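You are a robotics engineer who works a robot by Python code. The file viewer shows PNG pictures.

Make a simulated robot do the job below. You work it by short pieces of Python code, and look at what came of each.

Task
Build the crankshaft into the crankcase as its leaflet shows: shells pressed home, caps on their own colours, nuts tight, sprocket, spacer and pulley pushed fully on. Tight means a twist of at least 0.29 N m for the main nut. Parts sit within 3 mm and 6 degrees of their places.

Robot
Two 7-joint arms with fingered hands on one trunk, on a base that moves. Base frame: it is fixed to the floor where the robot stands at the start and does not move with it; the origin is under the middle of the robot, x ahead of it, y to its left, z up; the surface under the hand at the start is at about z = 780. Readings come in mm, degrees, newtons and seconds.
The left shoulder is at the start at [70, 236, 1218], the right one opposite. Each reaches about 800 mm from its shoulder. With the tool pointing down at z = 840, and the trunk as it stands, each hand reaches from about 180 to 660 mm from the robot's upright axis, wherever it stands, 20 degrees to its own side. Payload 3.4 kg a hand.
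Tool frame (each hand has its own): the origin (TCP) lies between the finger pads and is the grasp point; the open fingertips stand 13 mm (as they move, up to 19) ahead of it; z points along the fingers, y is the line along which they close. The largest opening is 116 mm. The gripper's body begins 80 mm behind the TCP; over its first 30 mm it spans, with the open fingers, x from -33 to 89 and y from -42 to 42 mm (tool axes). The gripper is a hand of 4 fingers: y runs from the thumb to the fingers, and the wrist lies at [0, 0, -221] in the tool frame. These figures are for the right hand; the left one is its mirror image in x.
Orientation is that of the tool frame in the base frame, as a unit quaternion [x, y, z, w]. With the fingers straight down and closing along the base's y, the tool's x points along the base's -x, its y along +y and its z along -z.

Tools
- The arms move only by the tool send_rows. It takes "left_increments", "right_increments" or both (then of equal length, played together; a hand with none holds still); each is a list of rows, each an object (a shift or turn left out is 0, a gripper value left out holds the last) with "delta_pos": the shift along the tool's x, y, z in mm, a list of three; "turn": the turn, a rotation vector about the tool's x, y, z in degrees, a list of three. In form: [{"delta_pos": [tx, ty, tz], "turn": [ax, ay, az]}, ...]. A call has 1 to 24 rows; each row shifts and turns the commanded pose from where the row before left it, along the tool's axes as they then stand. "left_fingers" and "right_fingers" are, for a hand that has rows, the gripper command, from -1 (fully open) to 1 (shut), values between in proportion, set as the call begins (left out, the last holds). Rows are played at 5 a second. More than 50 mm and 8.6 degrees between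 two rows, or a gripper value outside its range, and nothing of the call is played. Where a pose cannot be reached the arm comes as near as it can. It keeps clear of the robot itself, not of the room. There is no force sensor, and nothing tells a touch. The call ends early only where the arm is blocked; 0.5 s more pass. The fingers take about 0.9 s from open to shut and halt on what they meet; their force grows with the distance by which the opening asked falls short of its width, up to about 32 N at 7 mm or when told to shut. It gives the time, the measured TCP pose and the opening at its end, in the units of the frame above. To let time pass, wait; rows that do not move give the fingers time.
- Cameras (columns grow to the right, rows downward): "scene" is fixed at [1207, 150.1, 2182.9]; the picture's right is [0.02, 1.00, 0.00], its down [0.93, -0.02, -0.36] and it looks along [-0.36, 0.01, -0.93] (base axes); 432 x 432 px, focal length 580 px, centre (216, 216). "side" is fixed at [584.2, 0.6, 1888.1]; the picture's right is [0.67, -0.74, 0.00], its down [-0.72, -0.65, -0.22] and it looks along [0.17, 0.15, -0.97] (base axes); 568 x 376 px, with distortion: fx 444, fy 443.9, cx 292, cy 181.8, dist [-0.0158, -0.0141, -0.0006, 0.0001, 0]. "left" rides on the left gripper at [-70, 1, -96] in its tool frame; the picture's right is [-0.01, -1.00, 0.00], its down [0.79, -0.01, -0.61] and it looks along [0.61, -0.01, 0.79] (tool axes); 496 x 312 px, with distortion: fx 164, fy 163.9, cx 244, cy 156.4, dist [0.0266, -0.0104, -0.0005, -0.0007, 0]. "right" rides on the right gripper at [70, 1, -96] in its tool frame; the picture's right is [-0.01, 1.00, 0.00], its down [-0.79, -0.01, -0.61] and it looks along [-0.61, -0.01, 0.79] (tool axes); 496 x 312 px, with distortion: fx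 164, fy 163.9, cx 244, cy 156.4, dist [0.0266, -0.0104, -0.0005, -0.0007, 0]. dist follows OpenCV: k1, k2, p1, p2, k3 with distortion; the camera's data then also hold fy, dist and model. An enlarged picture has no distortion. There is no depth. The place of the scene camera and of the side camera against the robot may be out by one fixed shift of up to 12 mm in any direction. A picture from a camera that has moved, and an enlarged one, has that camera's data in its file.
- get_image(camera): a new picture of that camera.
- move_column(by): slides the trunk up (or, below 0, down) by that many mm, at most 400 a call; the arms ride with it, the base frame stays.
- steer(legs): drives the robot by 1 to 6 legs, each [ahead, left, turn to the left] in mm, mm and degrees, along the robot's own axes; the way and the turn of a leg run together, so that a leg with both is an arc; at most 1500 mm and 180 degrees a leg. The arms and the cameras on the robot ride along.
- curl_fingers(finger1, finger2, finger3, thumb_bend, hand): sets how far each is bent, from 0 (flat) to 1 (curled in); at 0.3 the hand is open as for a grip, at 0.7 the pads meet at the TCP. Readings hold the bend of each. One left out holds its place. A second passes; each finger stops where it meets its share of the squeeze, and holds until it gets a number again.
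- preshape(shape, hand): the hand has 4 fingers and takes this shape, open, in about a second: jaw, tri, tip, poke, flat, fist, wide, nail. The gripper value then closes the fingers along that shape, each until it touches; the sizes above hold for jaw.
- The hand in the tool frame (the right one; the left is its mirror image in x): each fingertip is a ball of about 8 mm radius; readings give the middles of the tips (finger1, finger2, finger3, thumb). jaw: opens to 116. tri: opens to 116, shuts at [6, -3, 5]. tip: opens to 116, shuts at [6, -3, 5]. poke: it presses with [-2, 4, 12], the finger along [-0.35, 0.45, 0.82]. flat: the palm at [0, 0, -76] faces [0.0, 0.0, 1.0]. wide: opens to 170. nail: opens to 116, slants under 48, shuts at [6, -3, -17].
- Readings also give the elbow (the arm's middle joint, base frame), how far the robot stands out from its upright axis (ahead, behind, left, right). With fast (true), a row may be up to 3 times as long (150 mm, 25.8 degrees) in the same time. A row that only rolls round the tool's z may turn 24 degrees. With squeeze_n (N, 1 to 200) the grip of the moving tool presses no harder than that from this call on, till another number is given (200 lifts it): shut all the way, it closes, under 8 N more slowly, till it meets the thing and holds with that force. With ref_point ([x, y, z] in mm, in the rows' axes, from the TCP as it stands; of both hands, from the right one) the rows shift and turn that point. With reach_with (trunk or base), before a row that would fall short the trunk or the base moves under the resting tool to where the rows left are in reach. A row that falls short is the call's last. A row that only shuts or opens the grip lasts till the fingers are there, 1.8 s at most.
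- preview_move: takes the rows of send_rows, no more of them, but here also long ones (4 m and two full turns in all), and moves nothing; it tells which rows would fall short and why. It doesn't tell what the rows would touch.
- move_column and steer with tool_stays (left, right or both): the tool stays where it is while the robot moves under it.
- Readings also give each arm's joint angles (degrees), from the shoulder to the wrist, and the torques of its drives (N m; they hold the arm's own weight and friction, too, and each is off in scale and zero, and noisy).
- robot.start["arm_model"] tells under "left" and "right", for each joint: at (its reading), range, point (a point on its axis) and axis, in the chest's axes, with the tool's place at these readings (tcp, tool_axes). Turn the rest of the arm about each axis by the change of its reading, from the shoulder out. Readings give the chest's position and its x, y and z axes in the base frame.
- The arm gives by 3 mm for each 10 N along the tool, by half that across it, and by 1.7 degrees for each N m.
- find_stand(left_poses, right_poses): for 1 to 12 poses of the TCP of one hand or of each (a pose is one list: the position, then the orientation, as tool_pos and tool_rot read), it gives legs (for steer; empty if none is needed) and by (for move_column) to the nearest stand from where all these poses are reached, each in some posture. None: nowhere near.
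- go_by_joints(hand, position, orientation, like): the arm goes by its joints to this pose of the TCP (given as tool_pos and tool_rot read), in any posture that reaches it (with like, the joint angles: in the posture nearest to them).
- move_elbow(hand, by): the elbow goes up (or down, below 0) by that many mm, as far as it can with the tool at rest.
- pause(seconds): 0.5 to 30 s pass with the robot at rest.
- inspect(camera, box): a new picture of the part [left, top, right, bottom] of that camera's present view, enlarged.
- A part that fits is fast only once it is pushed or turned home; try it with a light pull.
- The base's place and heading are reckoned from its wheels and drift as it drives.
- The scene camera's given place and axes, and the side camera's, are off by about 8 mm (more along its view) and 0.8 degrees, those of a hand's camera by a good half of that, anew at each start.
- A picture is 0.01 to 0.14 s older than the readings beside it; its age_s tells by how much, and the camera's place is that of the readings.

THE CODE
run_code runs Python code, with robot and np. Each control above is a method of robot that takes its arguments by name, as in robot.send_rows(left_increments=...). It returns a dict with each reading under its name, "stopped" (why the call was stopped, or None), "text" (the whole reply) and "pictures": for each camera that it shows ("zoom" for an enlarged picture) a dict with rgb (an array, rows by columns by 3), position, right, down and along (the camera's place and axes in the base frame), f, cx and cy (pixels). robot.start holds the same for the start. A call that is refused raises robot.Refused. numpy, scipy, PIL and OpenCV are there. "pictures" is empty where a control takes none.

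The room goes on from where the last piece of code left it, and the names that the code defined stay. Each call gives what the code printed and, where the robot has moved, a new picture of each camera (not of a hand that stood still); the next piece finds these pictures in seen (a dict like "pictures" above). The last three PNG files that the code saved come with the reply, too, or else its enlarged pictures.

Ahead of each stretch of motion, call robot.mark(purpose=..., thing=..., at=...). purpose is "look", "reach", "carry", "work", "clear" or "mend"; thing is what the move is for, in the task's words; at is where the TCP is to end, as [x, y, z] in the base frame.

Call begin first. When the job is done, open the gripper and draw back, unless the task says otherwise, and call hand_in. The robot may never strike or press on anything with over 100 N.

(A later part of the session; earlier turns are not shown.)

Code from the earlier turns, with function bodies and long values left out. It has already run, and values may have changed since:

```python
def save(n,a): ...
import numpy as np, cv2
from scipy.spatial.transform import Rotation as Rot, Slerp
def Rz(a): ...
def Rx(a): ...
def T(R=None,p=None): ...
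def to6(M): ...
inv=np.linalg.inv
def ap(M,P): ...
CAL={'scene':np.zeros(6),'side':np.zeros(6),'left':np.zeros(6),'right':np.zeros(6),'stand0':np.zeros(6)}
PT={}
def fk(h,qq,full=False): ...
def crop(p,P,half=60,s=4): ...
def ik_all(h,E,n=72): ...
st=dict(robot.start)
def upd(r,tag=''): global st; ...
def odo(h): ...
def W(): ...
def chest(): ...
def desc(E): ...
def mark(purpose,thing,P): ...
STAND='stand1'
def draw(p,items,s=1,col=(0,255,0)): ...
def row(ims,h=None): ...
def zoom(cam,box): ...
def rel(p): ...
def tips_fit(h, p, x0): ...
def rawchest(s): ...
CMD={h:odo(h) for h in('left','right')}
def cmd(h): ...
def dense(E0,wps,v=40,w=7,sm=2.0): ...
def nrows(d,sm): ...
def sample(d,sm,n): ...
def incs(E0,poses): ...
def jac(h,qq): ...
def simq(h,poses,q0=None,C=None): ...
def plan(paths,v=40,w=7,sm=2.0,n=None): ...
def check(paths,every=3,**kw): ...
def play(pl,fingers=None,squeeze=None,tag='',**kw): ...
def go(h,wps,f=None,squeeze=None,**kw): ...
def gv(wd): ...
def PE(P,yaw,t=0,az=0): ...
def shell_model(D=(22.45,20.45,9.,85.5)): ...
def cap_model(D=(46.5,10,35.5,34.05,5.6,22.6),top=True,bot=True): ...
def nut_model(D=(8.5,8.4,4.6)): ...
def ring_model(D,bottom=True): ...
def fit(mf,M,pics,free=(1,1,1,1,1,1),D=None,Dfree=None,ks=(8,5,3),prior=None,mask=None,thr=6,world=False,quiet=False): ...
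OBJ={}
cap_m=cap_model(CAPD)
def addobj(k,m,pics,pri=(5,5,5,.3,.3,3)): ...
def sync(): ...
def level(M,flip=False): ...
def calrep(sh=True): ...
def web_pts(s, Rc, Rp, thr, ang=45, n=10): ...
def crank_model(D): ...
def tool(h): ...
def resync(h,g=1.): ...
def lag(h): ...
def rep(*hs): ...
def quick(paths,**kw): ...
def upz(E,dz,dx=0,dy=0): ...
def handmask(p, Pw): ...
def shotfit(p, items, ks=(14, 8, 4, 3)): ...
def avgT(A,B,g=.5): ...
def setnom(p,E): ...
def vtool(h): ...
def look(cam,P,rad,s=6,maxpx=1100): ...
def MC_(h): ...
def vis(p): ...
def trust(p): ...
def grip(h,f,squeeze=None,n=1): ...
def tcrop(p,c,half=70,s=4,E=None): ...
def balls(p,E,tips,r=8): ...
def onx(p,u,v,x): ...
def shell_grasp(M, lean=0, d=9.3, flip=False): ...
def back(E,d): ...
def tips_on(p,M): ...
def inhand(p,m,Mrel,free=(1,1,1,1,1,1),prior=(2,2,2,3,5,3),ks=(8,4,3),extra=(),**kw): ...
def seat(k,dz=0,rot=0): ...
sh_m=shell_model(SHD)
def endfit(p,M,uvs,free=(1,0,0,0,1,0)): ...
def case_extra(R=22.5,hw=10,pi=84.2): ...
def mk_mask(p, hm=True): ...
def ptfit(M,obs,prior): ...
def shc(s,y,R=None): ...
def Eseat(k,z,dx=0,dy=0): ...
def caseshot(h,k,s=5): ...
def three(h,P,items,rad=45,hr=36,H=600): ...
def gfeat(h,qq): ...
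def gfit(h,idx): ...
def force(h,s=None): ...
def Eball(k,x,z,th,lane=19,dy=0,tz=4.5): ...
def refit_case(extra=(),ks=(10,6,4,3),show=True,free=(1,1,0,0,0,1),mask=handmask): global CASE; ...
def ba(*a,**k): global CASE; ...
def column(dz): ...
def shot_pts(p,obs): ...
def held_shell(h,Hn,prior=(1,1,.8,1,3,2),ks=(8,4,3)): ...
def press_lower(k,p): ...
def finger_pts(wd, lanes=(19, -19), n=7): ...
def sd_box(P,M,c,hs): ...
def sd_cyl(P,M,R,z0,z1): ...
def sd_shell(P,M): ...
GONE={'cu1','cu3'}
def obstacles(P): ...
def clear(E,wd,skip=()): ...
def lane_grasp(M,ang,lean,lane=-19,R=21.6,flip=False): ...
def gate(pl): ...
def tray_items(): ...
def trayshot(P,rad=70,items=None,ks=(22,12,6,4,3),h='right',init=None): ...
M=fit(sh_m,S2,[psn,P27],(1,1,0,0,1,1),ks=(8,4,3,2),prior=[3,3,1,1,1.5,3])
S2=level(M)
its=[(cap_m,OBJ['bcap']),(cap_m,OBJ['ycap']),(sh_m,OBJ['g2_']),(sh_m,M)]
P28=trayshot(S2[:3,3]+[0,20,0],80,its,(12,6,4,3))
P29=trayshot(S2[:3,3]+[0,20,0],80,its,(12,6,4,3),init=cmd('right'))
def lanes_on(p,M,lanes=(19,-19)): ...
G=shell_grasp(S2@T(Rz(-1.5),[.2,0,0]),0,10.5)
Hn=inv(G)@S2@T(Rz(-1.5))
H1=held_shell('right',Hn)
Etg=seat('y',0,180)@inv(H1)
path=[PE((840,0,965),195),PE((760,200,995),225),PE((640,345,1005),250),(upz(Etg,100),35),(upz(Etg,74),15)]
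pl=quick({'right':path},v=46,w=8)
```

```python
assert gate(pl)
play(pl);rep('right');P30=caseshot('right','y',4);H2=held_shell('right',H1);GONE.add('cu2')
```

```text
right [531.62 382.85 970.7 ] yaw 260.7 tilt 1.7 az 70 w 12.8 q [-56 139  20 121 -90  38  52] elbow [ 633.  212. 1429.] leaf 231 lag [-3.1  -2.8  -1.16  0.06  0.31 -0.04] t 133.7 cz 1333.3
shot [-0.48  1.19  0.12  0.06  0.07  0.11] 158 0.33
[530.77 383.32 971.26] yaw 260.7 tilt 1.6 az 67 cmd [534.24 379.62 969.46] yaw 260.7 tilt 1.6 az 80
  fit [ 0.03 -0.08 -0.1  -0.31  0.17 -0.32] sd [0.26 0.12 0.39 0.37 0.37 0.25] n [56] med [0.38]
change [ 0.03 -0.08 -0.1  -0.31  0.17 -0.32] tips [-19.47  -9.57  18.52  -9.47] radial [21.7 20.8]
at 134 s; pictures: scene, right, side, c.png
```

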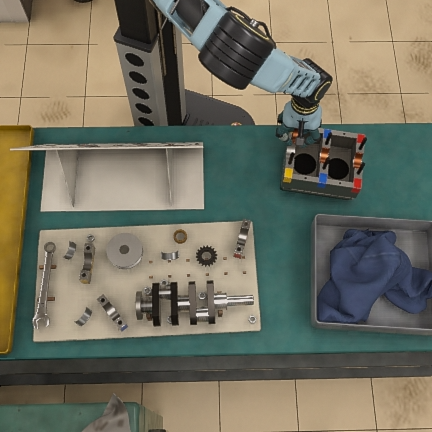

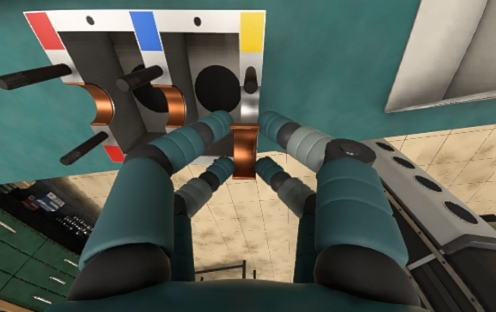

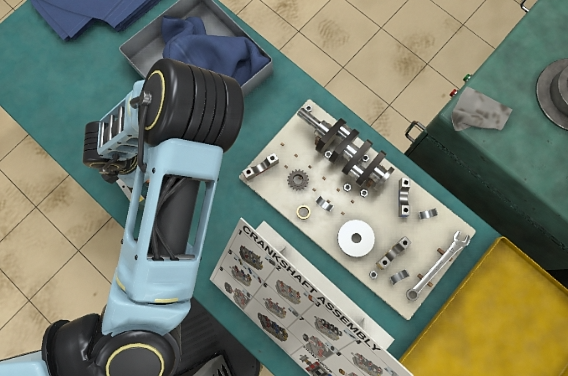

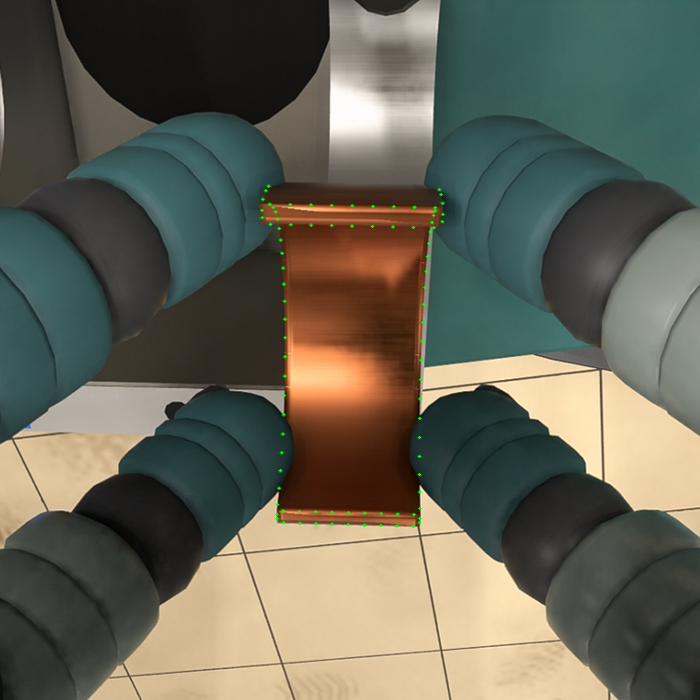

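```python
trust(P30)
Etg=seat('y',0,180)@inv(H2@T(Rx(-1)@Rz(.6)));print(desc(Etg))
pl=quick({'right':[(upz(Etg,50),14),(upz(Etg,24),12)]},sm=1);assert gate(pl);play(pl)
P31=caseshot('right','y',4);trust(P31)
pl=quick({'right':[(upz(Etg,8),6)]},sm=1);assert gate(pl);play(pl)
grip('right',gv(34),30);rep('right');print(st['right_fingertips'])
P32=caseshot('right','y',4)
ps=three('right',seat('y')[:3,3],[(sh_m,seat('y'))],H=520)
```

```text
[534.22 379.43 895.56] yaw 260.4 tilt 0.4 az 108
right 6 rows; min leaf 223 max err 0.0 end [-66 146  18 113 -90  29  54] [ 618.  249. 1404.] margin [  0   1 126  25  73  77 118]
shot [ 0.29  0.16 -0.32 -0.04  0.1   0.06] 184 0.29
[534.78 377.32 921.03] yaw 260.8 tilt 0.7 az 152 cmd [534.22 379.43 919.56] yaw 260.4 tilt 0.4 az 108
right 4 rows; min leaf 221 max err 12.4 end [-66 145  17 113 -92  28  55] [ 622.  246. 1402.] margin [  0   2 129  31  72  85 117]
right right hand would fall short: row 3 (row 3: joint 1, 2 at its end (1 is at the shoulder); short by 7.0 mm and 0.0 degrees; another posture of the arm reaches the last pose; with reach_with the robot looks for a place from which the rows are in reach)
Traceback (most recent call last):
  File "code84", line 6, in <module>
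    pl=quick({'right':[(upz(Etg,8),6)]},sm=1);assert gate(pl);play(pl)
                                                     ~~~~^^^^
AssertionError
at 135 s; pictures: scene, right, side, 988_zoom.png, 989_zoom.png, 990_zoom.png
```

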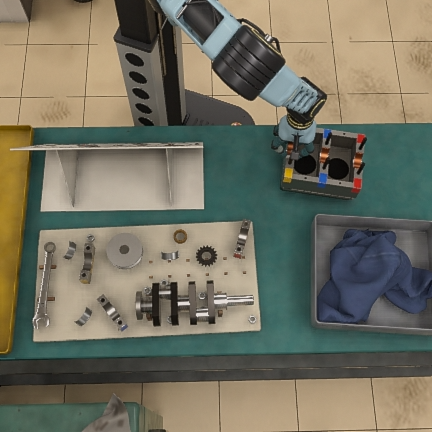

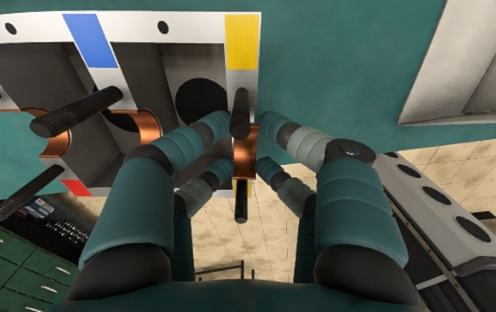

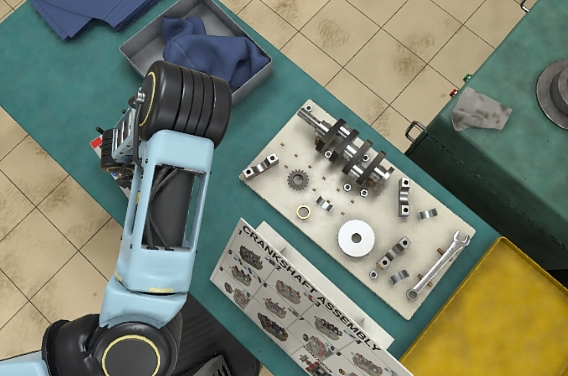

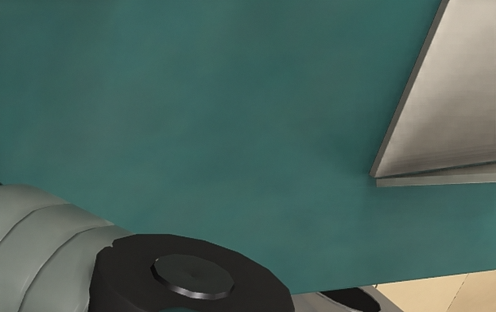

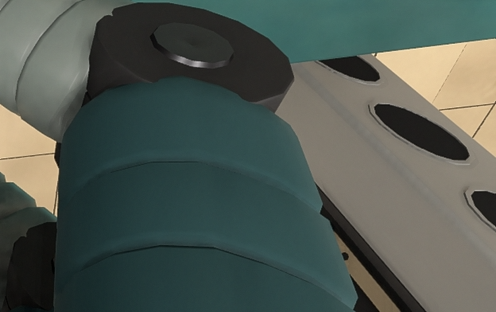

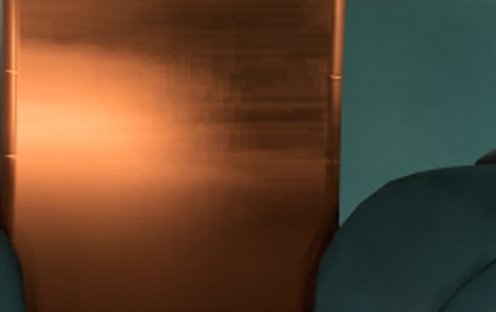

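```python
_zoom0=zoom
def tiny(): save('z.png',np.zeros((8,8,3),np.uint8))
pl=plan({'right':[(upz(Etg,30),3)]},sm=.5);assert gate(pl);play(pl)
P31=caseshot('right','y',4);trust(P31);d=vis(P31)[:3,3]-Etg[:3,3];print(d)
if np.abs(d[:2]).max()<1.5:
    column(8.5-d[2])
    grip('right',gv(34),30);rep('right');print(st['right_fingertips'])
    P32=caseshot('right','y',4)
ps=three('right',seat('y')[:3,3],[(sh_m,seat('y'))],H=520)
```

```text
shot [-0.13  0.11  0.16 -0.06  0.01  0.12] 189 0.28
[534.25 379.21 924.92] yaw 260.3 tilt 0.3 az 114 cmd [534.22 379.43 925.56] yaw 260.4 tilt 0.4 az 108
[ 0.02 -0.22 29.36]
right [535.83 379.04 904.12] yaw 260.2 tilt 0.3 az 96 w 31.7 q [-67 140  22 114 -94  35  54] elbow [ 633.  231. 1379.] leaf 222 lag [ 0.85  0.    0.27 -0.03  0.08  0.07] t 138.6 cz 1314.5
[[19.2, 25.9, 5.2], [-18.8, 25.2, 5.5], [-18.7, -24.5, 5.3], [18.9, -24.9, 5.1]]
shot [-0.18  1.2   0.5  -0.05  0.05 -0.02] 212 0.3
[534.53 379.35 904.51] yaw 260.3 tilt 0.3 az 107 cmd [534.99 379.18 904.39] yaw 260.3 tilt 0.4 az 107
at 139 s; pictures: scene, right, left, side, a.png
```

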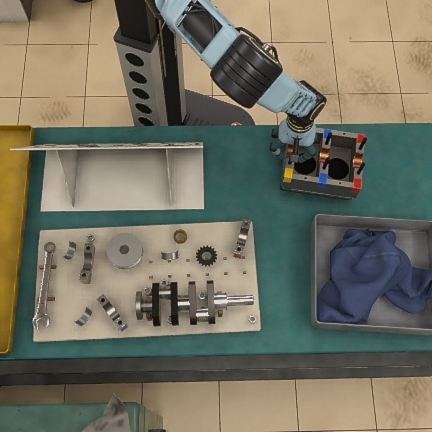

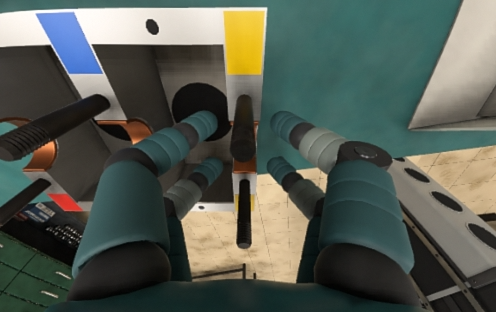

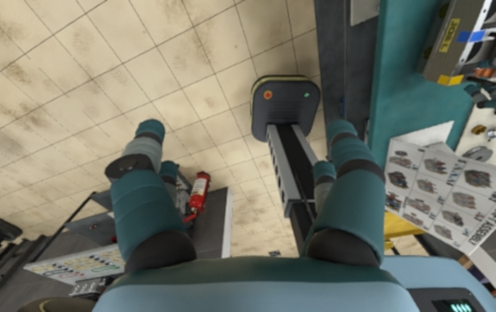

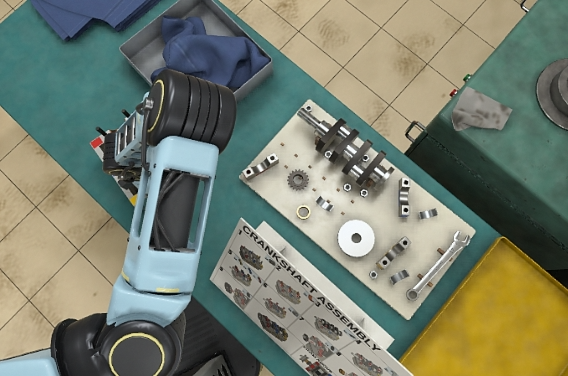

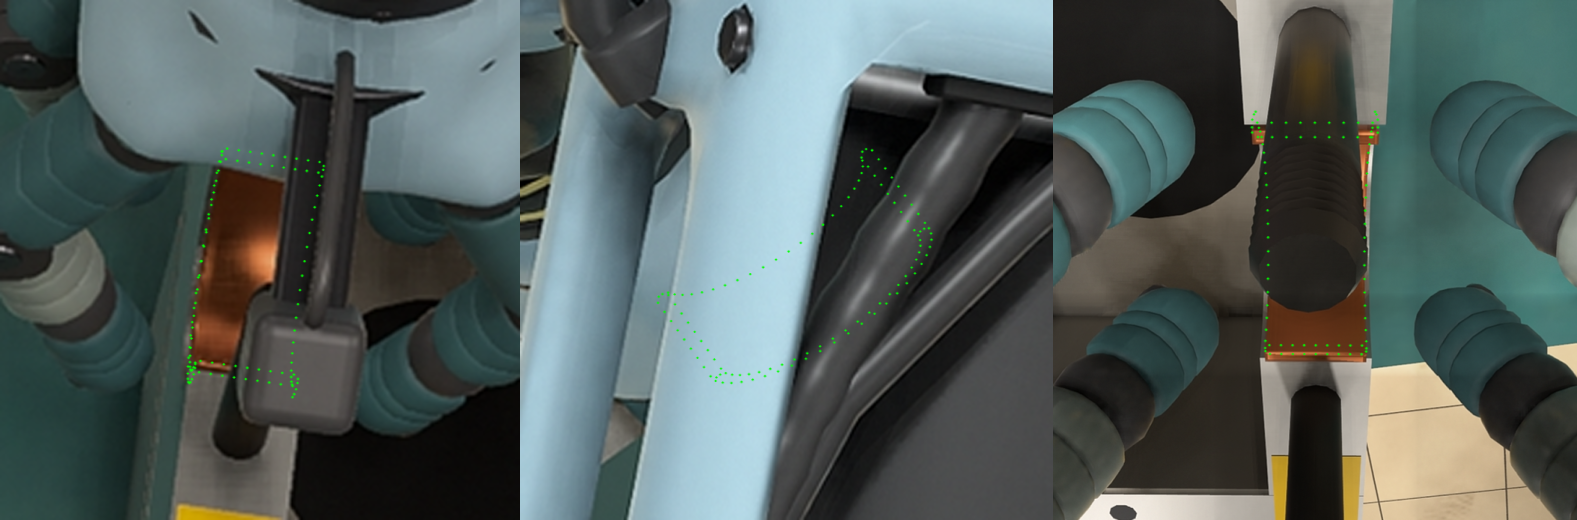

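```python
trust(P32);mark('work','copper bearing shell',Eball('y',0,-11,0)[:3,3])
pl=plan({'right':[(Eball('y',0,3,0,tz=3.5),7,4)]},sm=1);assert gate(pl);play(pl)
upd(robot.curl_fingers(finger1=.7,thumb_bend=.7,hand='right'));print(st['right_fingertips'])
P33=caseshot('right','y',4);t=ap(inv(seat('y'))@vis(P33),st['right_fingertips']);print(t)
if abs(t[0,1]-t[3,1])<16 and abs(t[0,0]+t[3,0])<5:
    trust(P33);column(-17-(t[0,2]+t[3,2])/2);print('force',force('right'));P34=caseshot('right','y',4);print(ap(inv(seat('y'))@vis(P34),st['right_fingertips']))
ps=three('right',seat('y')[:3,3],[(sh_m,seat('y'))],H=520)
```

```text
[[19.4, 8.6, 4.6], [-18.8, 25.2, 5.5], [-18.7, -24.5, 5.3], [19.0, -9.4, 3.9]]
shot [-0.12  0.9   1.54  0.02  0.11  0.09] 196 0.26
[514.95 382.89 906.21] yaw 259.7 tilt 0.2 az 111 cmd [515.05 382.91 906.58] yaw 259.8 tilt 0.0 az 122
[[  0.29  -8.65   1.47]
 [-37.93 -25.2    0.59]
 [-37.77  24.49   0.94]
 [ -0.09   9.34   2.22]]
at 141 s; pictures: scene, right, side, a.png
```

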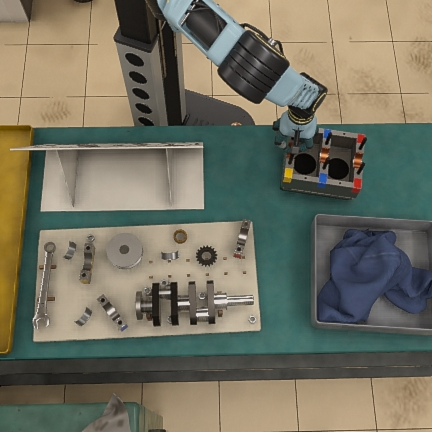

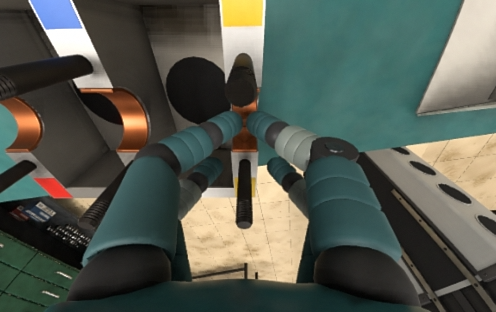

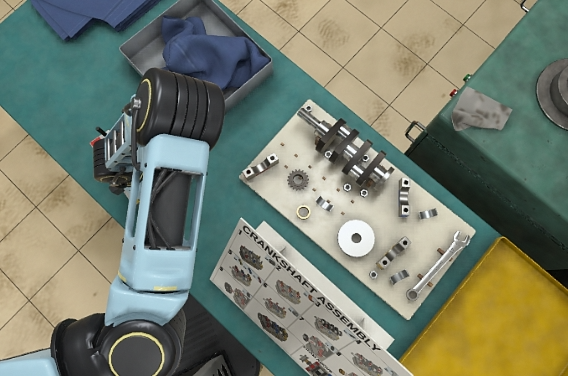

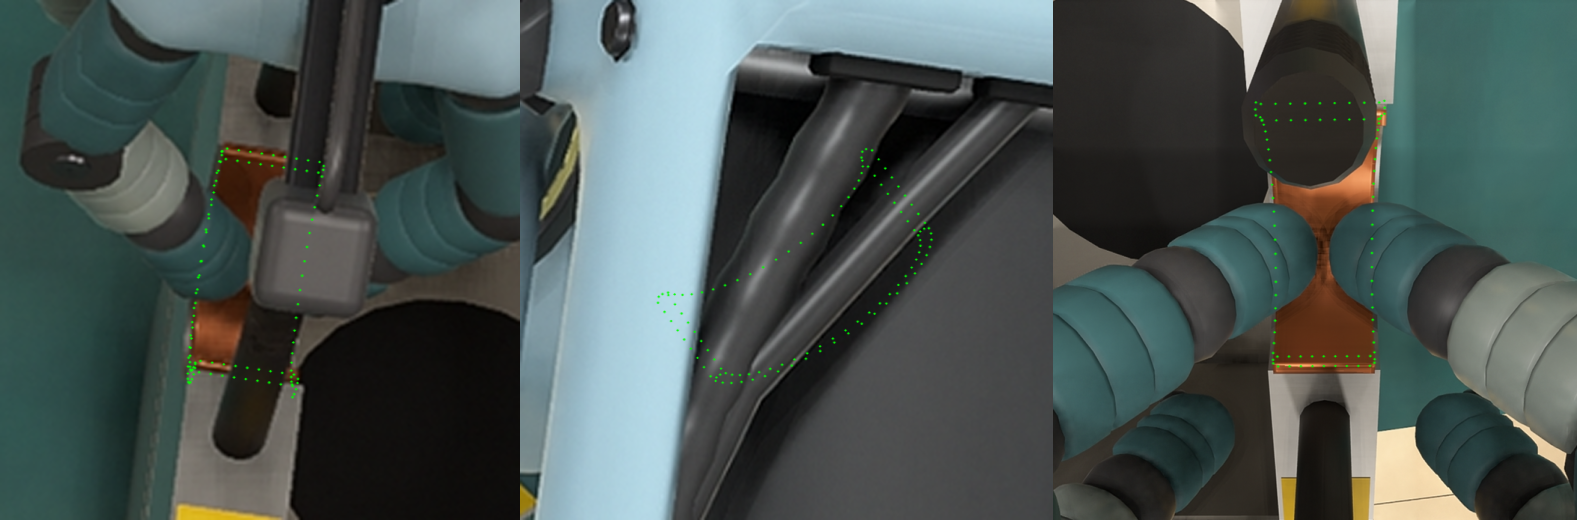

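```python
upd(robot.curl_fingers(finger1=.74,thumb_bend=.74,hand='right'));print(st['right_fingertips'],st['right_bend'])
t=ap(inv(seat('y'))@vis(P33),st['right_fingertips']);print(t)
if abs(t[0,1]-t[3,1])<16.5:
    trust(P33);column(-17-(t[0,2]+t[3,2])/2);print('force',force('right'));P34=caseshot('right','y',4);print(ap(inv(seat('y'))@vis(P34),st['right_fingertips']))
ps=three('right',seat('y')[:3,3],[(sh_m,seat('y'))],H=520)
```

```text
[[19.2, 7.0, 3.1], [-18.8, 25.2, 5.5], [-18.7, -24.5, 5.3], [19.4, -6.2, 4.2]] [0.71, 0.58, 0.58, 0.72]
[[  0.09  -7.06   2.97]
 [-37.93 -25.2    0.59]
 [-37.77  24.49   0.94]
 [  0.31   6.14   1.91]]
force [-0.43  1.97 11.15 -0.23 -0.15 -0.  ]
shot [-0.74  0.82  1.02  0.03  0.02  0.07] 183 0.26
[514.5  383.52 891.17] yaw 259.8 tilt 0.7 az 30 cmd [515.27 383.35 888.66] yaw 259.7 tilt 0.4 az 59
[[ -0.42  -6.47 -11.88]
 [-38.39 -24.66 -14.79]
 [-38.3   25.04 -14.19]
 [ -0.52   4.03 -11.7 ]]
at 143 s; pictures: scene, right, left, side, a.png
```

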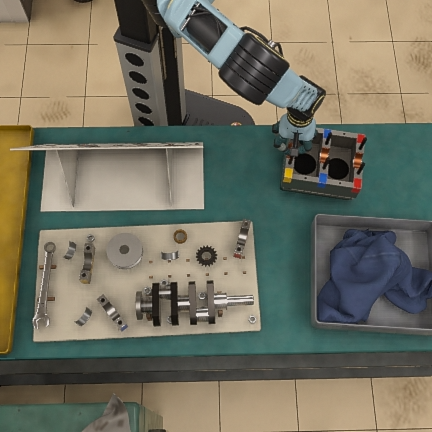

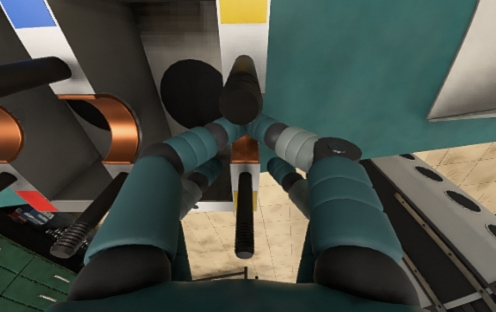

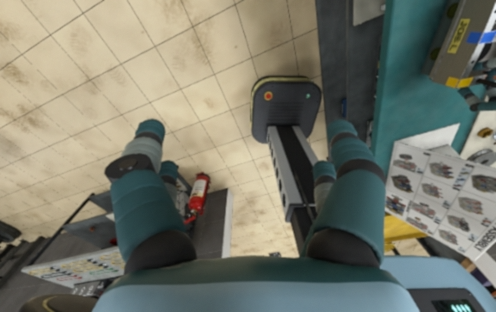

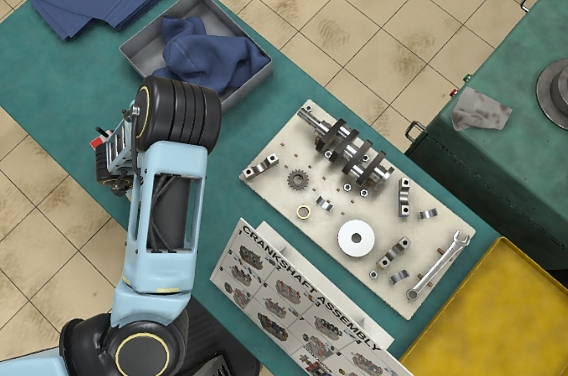

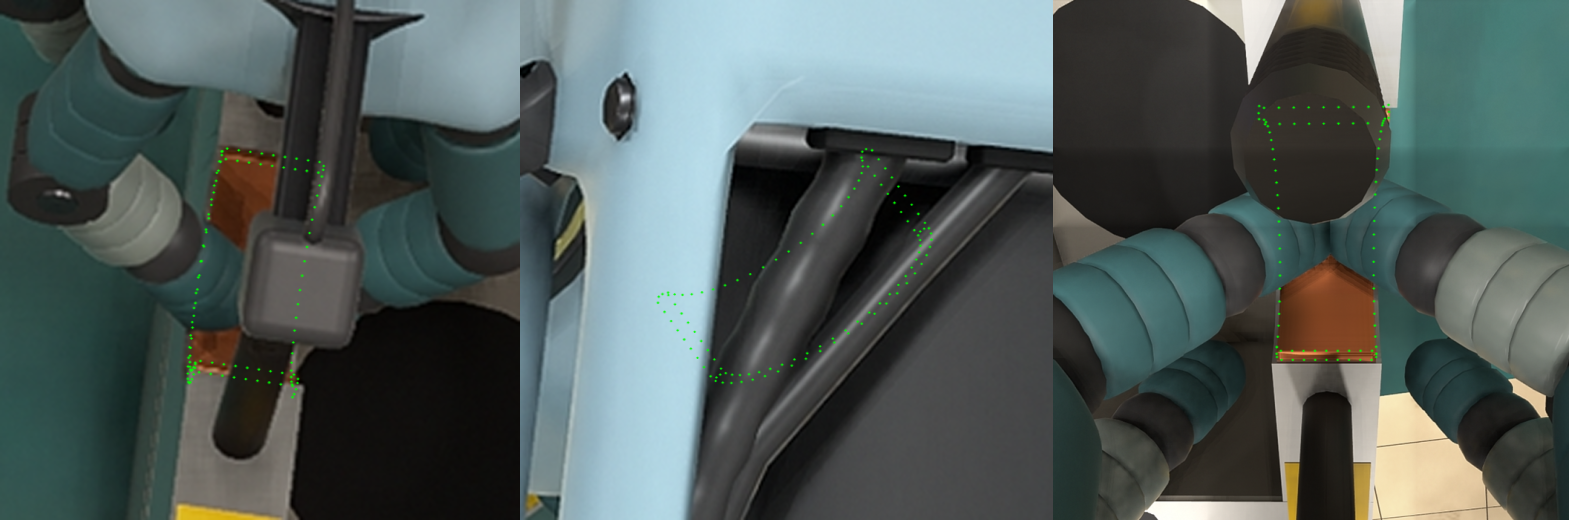

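```python
column(-3.5);print('force',force('right'))
mark('clear','copper bearing shell',Eball('y',0,95,0)[:3,3])
pl=plan({'right':[(upz(cmd('right'),14),5),(Eball('y',0,100,0),25)]},sm=1);assert gate(pl);play(pl);rep('right')
def joints_to(h,E,like):
    O=inv(W())@E;r=upd(robot.go_by_joints(hand=h,position=[float(x) for x in O[:3,3]],orientation=[float(x) for x in Rot.from_matrix(O[:3,:3]).as_quat()],like=[float(x) for x in like]),'joints');CMD[h]=avgT(O,odo(h),.3);return r
def best(h,E,like,C=None):
    s=ik_all(h,inv(chest() if C is None else C)@E,360);return s[np.abs(s[:,:7]-like).sum(1).argmin()]
Eb=Eball('b',0,100,0);qb=best('right',Eb,[55,45,-70,95,-118,90,28]);print(qb)
q0=np.array(st['right_joint angles'])
for t in np.linspace(0,1,9):
    E,p,a=fk('right',q0+(qb[:7]-q0)*t,True);print(np.round(ap(chest(),E[:3,3])),np.round(ap(chest(),p[3])))
pB=look('scene',seat('y')[:3,3],40);save('a.png',draw(pB,[(sh_m,seat('y'))],2.2))
```

```text
force [-2.68  1.99 21.05 -0.44 -0.44  0.05]
right [515.03 380.93 999.85] yaw 259.8 tilt 0.4 az -175 w 0.0 q [-45 132  26 127 -80  52  47] elbow [ 642.  171. 1407.] leaf 240 lag [ 0.34  1.95  4.73 -0.11 -0.39 -0.03] t 146.1 cz 1287.7
[  55.79   49.47  -59.06  105.39 -110.02   98.76   37.09  237.87 -427.42  -97.88]
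[ 515.  379. 1001.] [ 641.  169. 1405.]
[ 598.  372. 1025.] [ 654.  109. 1399.]
[ 652.  353. 1033.] [ 662.   60. 1374.]
[ 676.  337. 1025.] [ 666.   29. 1333.]
[ 673.  337. 1007.] [ 668.   21. 1286.]
[650. 355. 989.] [ 667.   37. 1240.]
[614. 388. 980.] [ 664.   73. 1205.]
[572. 427. 985.] [ 657.  125. 1187.]
[ 532.  466. 1005.] [ 644.  184. 1189.]
at 146 s; pictures: scene, right, left, side, a.png
```

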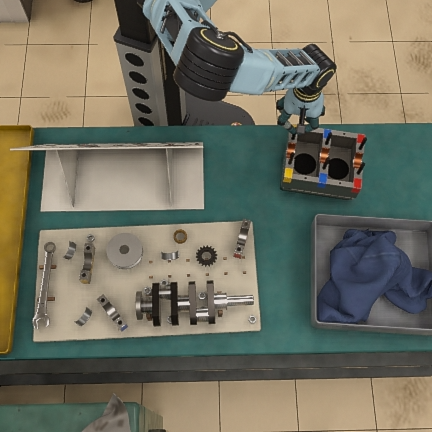

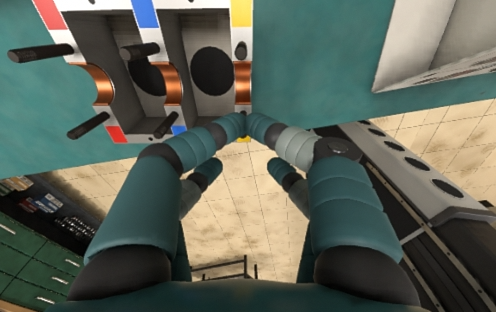

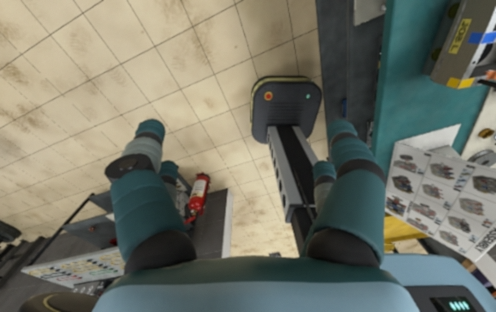

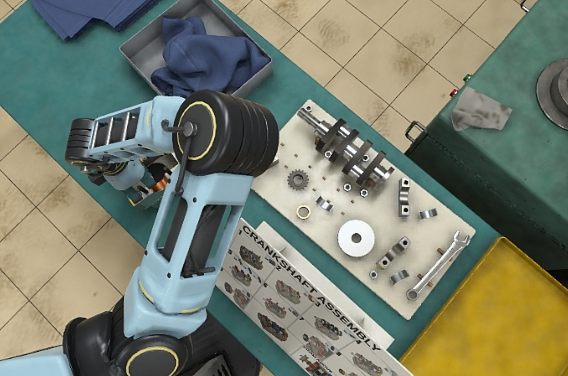

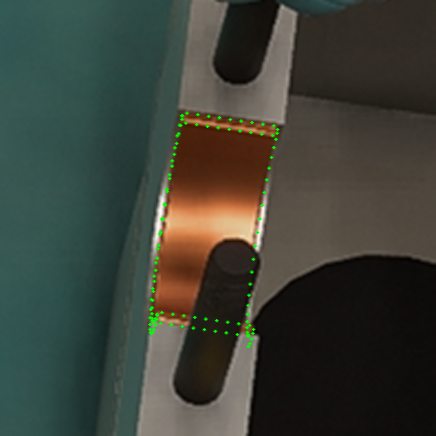

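```python
mark('work','copper bearing shell',Eball('b',0,-11,0)[:3,3])
joints_to('right',Eb,qb[:7]);rep('right')
P35=caseshot('right','b',4);trust(P35)
go('right',[(Eball('b',0,50,0,tz=3.5),20),(Eball('b',0,4,0,tz=3.5),14)],sm=1)
P36=caseshot('right','b',4);trust(P36);print(ap(inv(seat('b'))@vis(P36),st['right_fingertips']))
go('right',[(Eball('b',0,-8,0,tz=3.5),5),(Eball('b',0,-18.5,0,tz=3.5),2)],sm=1);print('force',force('right'),'lag',lag('right'))
ps=three('right',seat('b')[:3,3],[(sh_m,seat('b'))],H=500)
```

```text
right [ 529.39  465.15 1004.96] yaw 259.9 tilt 0.1 az 126 w 0.0 q [  55   49  -58  106 -110   99   37] elbow [ 640.  185. 1186.] leaf 147 lag [-0.5   0.41 -0.09  0.   -0.03 -0.1 ] t 149.0 cz 1289.9
shot [-0.9   0.01  0.67 -0.07  0.06  0.06] 282 0.2
[ 529.02  466.02 1004.51] yaw 259.9 tilt 0.1 az -171 cmd [ 529.96  465.47 1004.87] yaw 259.8 tilt 0.0 az 93
shot [-0.61  1.15 -0.15  0.09  0.03  0.05] 223 0.23
[529.81 464.27 907.72] yaw 259.8 tilt 0.4 az -36 cmd [529.99 465.78 907.58] yaw 259.8 tilt 0.0 az 122
[[ -0.1   -8.71   5.99]
 [-37.67 -26.74   2.1 ]
 [-37.6   22.96   2.14]
 [  0.1    3.98   4.05]]
force [-3.12  1.74 13.62 -0.12  0.1   0.03] lag [ 0.37 -2.86 -6.24  0.58  0.17 -0.11]
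at 153 s; pictures: scene, right, side, a.png
```

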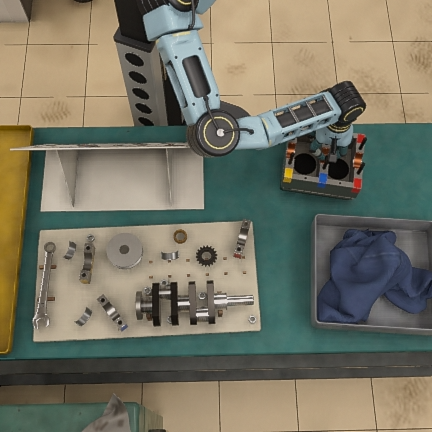

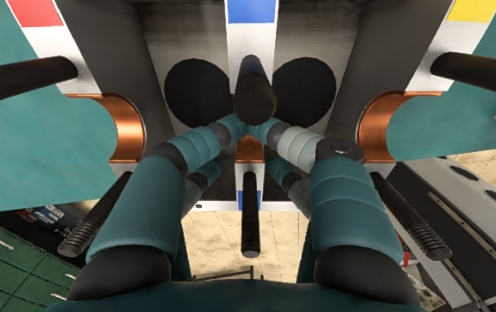

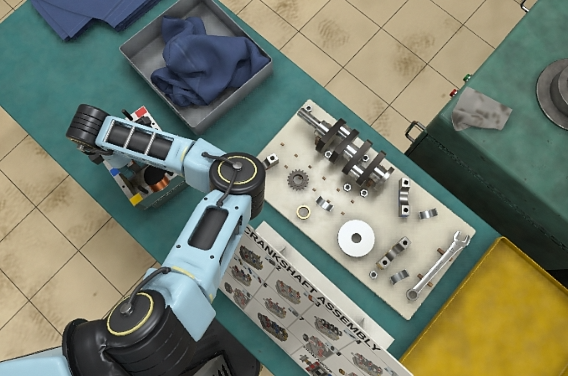

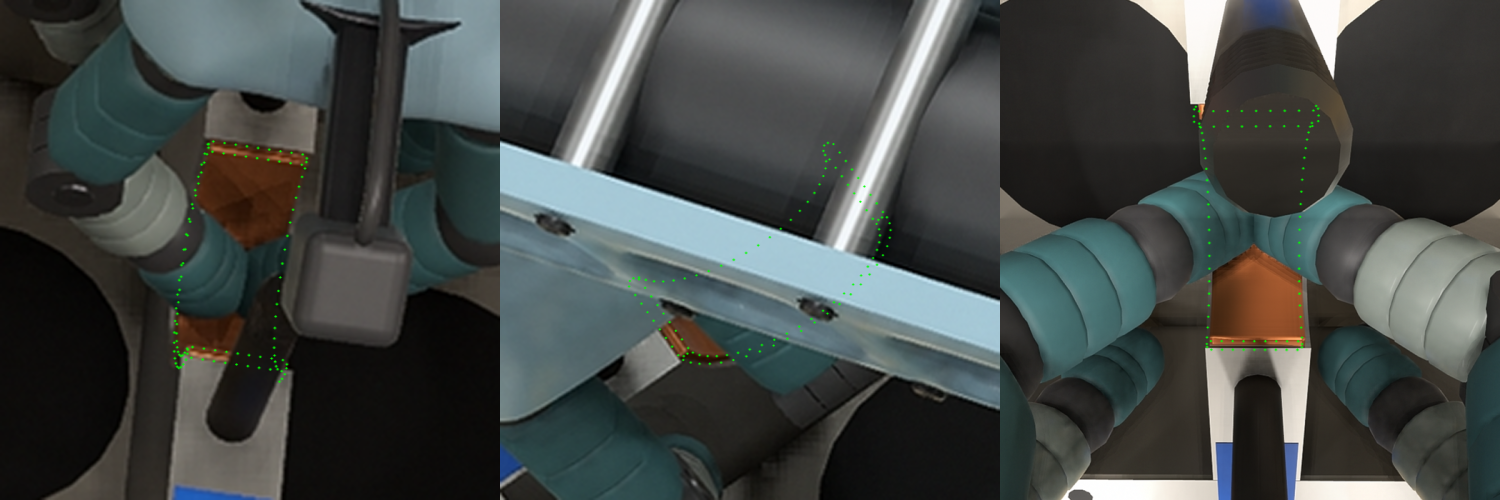

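```python
go('right',[(upz(cmd('right'),-2.2),1.5)],sm=1);print('force',force('right'))
mark('clear','copper bearing shell',Eball('b',0,100,0)[:3,3])
go('right',[(upz(cmd('right'),14),5),(Eball('b',0,100,0),25)],sm=1);rep('right')
fx=refit_case(show=False,ks=(5,3));P37=caseshot('right','b',6)
for k in 'ybr':
    M=fit(sh_m,seat(k),[P37]+fx[:1],ks=(3,2),prior=[1,1,1,1,3,1],quiet=True);print(k,to6(inv(seat(k))@M))
save('a.png',draw(P37,[(sh_m,seat(k)) for k in'ybr'])[:700])
```

```text
force [-2.82  0.49 19.78 -0.17 -0.1   0.04]
right [ 532.87  465.98 1002.65] yaw 259.8 tilt 0.4 az 128 w 0.0 q [  55   50  -58  106 -110   98   37] elbow [ 643.  179. 1192.] leaf 152 lag [ 2.79 -0.71  1.94  0.26 -0.3   0.  ] t 157.0 cz 1289.0
  fit [-0.  0.  0.] sd [0.03 0.03 0.02] n [357, 236] med [0.23, 0.16]
case [548.69 462.41 900.08   0.     0.   -10.22]
shot [-1.4   0.76  0.11 -0.01  0.02 -0.03] 306 0.22
[ 532.46  467.45 1003.06] yaw 259.8 tilt 0.4 az 129 cmd [ 530.    465.78 1004.58] yaw 259.8 tilt 0.0 az 122
y [-0.03 -0.12  0.21  0.22  0.67 -0.32]
b [-0.08 -0.   -0.12 -0.1   1.86 -0.39]
r [ 0.06 -0.01  0.62 -0.3   0.84 -0.2 ]
at 157 s; pictures: scene, right, side, a.png
```

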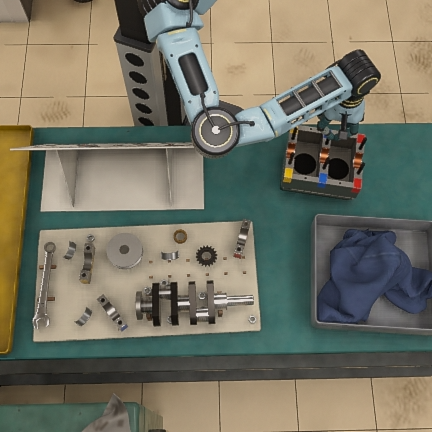

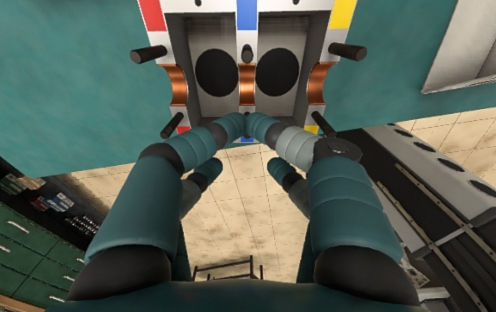

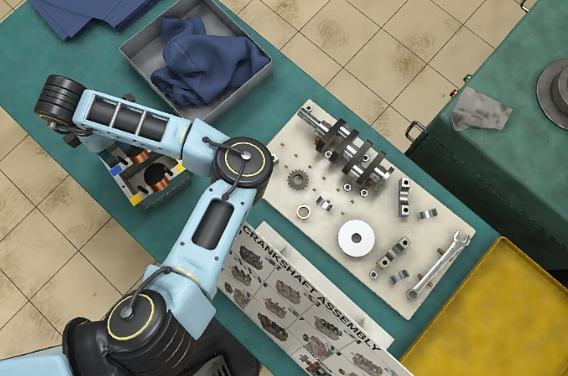

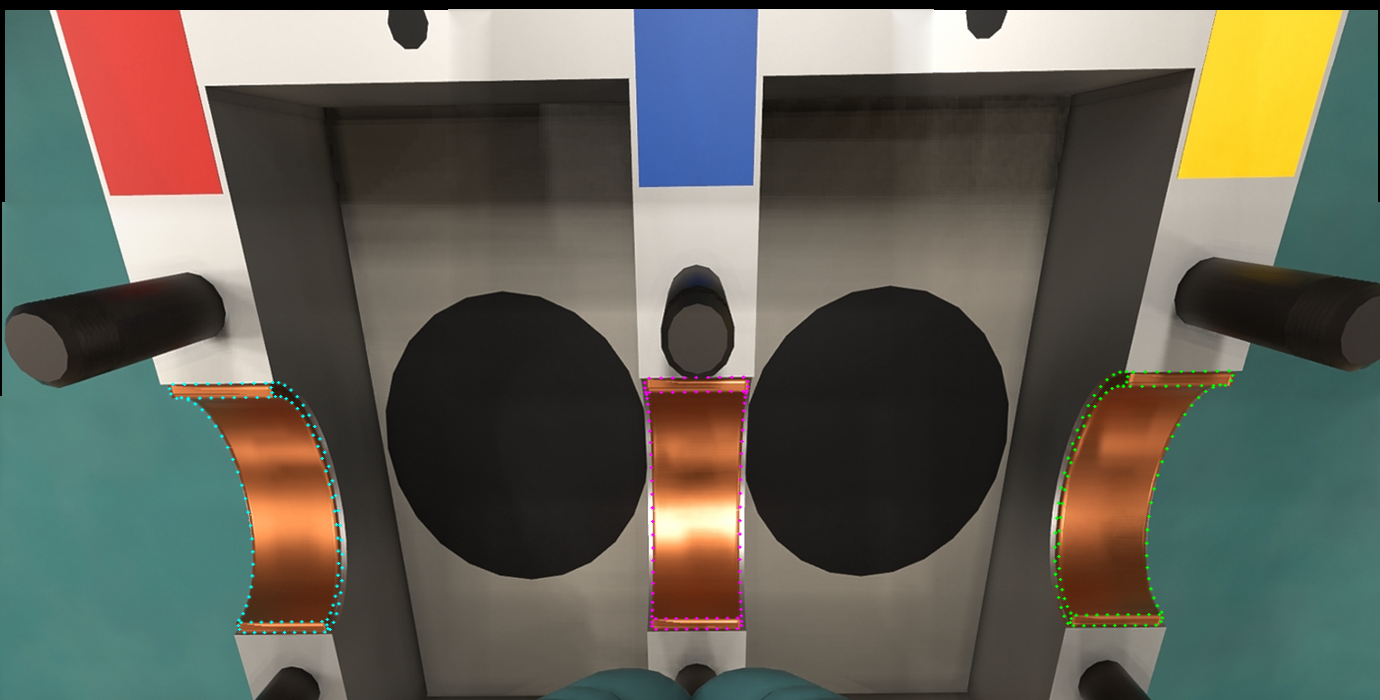

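```python
import inspect as _i
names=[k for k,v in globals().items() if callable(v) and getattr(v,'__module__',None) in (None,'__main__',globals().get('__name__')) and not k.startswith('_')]
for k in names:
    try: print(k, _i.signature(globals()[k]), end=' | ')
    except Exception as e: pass
print()
print({k:(desc(v) if isinstance(v,np.ndarray) and v.shape==(4,4) else v) for k,v in OBJ.items()})
print(PT)
print(CAL.keys(), STAND)
```

```text
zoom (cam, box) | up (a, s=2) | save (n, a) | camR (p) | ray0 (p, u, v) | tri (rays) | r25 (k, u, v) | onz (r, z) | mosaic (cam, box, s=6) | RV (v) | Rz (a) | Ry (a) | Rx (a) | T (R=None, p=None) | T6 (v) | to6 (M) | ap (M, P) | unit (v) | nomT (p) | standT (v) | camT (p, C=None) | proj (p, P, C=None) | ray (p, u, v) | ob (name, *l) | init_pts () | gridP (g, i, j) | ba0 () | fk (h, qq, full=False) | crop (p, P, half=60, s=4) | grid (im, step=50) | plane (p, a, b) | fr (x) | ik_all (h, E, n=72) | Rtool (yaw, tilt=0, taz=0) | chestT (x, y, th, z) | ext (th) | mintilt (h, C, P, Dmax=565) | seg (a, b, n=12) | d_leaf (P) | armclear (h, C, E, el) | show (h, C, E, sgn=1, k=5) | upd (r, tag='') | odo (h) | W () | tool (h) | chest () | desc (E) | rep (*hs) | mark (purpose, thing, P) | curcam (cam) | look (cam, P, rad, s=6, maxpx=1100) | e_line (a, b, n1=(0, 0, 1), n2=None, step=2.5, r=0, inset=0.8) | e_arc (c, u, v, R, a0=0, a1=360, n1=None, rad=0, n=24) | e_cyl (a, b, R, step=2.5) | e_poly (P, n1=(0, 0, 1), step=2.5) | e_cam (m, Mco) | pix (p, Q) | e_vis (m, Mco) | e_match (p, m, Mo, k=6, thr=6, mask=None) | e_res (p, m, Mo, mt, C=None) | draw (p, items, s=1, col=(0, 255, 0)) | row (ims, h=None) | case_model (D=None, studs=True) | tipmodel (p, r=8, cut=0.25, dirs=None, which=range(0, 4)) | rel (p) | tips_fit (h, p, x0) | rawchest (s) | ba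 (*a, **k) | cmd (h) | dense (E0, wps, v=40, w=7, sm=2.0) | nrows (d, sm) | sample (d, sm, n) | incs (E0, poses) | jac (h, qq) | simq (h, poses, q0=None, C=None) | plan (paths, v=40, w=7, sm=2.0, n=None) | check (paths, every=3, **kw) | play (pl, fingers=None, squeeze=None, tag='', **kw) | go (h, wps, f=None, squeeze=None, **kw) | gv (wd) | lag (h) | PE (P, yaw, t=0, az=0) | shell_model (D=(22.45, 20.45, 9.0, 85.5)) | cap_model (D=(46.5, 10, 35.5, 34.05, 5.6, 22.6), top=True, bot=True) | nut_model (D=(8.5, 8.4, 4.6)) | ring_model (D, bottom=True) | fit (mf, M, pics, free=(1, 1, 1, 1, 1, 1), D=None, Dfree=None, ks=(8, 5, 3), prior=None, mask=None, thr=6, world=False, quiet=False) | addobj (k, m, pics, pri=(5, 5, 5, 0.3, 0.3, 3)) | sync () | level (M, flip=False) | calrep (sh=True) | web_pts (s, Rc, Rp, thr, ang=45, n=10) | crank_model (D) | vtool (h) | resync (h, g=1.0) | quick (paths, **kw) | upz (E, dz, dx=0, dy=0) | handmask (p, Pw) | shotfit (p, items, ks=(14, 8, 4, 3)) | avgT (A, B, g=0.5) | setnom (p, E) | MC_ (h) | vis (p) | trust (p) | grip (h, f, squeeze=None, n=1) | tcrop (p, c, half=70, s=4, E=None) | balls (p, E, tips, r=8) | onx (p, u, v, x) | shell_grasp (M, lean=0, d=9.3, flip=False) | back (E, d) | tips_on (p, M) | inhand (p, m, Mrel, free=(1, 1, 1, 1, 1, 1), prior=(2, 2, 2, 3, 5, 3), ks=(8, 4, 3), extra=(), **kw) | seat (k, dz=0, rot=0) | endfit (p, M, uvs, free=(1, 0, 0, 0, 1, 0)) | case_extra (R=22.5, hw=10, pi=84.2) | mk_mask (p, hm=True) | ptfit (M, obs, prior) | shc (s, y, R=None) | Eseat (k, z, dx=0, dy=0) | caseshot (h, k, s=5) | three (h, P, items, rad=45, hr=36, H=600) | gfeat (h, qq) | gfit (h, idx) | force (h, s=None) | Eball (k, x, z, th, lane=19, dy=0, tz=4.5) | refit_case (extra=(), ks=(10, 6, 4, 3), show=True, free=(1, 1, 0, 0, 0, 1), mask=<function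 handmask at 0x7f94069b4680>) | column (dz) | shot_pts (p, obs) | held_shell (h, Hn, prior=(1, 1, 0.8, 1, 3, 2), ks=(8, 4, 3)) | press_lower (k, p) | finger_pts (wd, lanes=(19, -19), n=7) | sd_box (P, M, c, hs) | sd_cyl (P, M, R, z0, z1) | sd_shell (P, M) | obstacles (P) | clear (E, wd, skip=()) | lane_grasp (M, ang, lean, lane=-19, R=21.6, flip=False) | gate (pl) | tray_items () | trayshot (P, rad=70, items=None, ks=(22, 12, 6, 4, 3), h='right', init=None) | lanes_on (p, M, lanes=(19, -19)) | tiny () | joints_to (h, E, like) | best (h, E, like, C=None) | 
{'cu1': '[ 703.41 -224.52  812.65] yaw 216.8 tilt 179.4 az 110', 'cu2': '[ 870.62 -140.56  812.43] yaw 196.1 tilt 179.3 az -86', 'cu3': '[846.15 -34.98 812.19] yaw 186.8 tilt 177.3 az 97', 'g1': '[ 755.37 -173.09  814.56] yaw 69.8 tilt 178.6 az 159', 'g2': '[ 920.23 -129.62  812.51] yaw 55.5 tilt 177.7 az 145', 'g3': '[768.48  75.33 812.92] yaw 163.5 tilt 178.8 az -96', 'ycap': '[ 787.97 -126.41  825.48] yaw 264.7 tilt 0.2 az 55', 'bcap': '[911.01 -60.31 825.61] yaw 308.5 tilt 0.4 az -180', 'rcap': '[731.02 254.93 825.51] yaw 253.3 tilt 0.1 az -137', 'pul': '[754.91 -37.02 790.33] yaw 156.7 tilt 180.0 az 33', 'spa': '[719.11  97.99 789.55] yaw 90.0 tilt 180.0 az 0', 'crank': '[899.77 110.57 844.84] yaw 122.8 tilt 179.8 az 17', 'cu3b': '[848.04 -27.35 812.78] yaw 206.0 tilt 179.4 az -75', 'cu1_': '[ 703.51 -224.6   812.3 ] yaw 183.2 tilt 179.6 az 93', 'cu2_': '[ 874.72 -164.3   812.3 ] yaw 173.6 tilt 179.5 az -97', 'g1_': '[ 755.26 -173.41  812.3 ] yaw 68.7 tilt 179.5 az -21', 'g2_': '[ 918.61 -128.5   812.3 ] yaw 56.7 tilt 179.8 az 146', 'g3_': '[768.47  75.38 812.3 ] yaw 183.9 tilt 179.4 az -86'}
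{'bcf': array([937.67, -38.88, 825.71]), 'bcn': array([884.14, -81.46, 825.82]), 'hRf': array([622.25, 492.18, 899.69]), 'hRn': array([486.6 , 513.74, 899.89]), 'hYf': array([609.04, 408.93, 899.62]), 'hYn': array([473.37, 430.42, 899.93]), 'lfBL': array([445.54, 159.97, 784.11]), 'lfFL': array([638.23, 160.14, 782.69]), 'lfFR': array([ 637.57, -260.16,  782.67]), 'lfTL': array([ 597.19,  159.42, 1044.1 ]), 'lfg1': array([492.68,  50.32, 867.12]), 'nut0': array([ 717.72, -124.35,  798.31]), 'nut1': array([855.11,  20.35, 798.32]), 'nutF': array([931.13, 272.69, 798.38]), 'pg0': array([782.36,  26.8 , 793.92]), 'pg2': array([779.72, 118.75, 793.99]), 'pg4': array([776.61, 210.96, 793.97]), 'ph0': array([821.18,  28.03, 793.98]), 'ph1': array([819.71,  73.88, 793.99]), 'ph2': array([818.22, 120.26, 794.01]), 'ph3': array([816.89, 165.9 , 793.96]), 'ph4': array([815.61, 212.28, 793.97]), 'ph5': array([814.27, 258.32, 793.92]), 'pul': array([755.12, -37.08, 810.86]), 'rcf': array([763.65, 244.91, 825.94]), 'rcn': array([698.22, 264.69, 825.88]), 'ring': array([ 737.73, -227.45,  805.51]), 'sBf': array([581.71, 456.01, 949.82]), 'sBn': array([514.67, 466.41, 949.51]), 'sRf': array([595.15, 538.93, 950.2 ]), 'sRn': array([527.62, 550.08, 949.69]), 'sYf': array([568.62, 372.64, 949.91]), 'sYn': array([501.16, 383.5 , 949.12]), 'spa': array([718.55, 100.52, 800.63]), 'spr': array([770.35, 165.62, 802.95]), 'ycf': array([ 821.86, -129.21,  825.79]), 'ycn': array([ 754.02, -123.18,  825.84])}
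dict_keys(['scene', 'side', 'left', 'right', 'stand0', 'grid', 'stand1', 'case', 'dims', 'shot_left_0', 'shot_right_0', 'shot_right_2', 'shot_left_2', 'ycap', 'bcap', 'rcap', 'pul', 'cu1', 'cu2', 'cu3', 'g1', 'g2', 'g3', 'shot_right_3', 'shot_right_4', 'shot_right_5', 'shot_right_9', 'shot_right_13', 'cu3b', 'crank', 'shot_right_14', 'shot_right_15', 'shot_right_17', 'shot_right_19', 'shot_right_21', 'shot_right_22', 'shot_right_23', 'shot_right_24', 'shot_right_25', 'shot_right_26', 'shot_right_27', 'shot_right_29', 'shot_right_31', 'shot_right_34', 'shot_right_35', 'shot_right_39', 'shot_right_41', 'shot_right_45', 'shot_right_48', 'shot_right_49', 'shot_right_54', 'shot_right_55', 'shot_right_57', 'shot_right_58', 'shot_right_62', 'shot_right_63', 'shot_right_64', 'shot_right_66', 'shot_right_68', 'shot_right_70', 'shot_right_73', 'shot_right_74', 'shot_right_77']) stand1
at 157 s; pictures: none, as the robot has not moved
```

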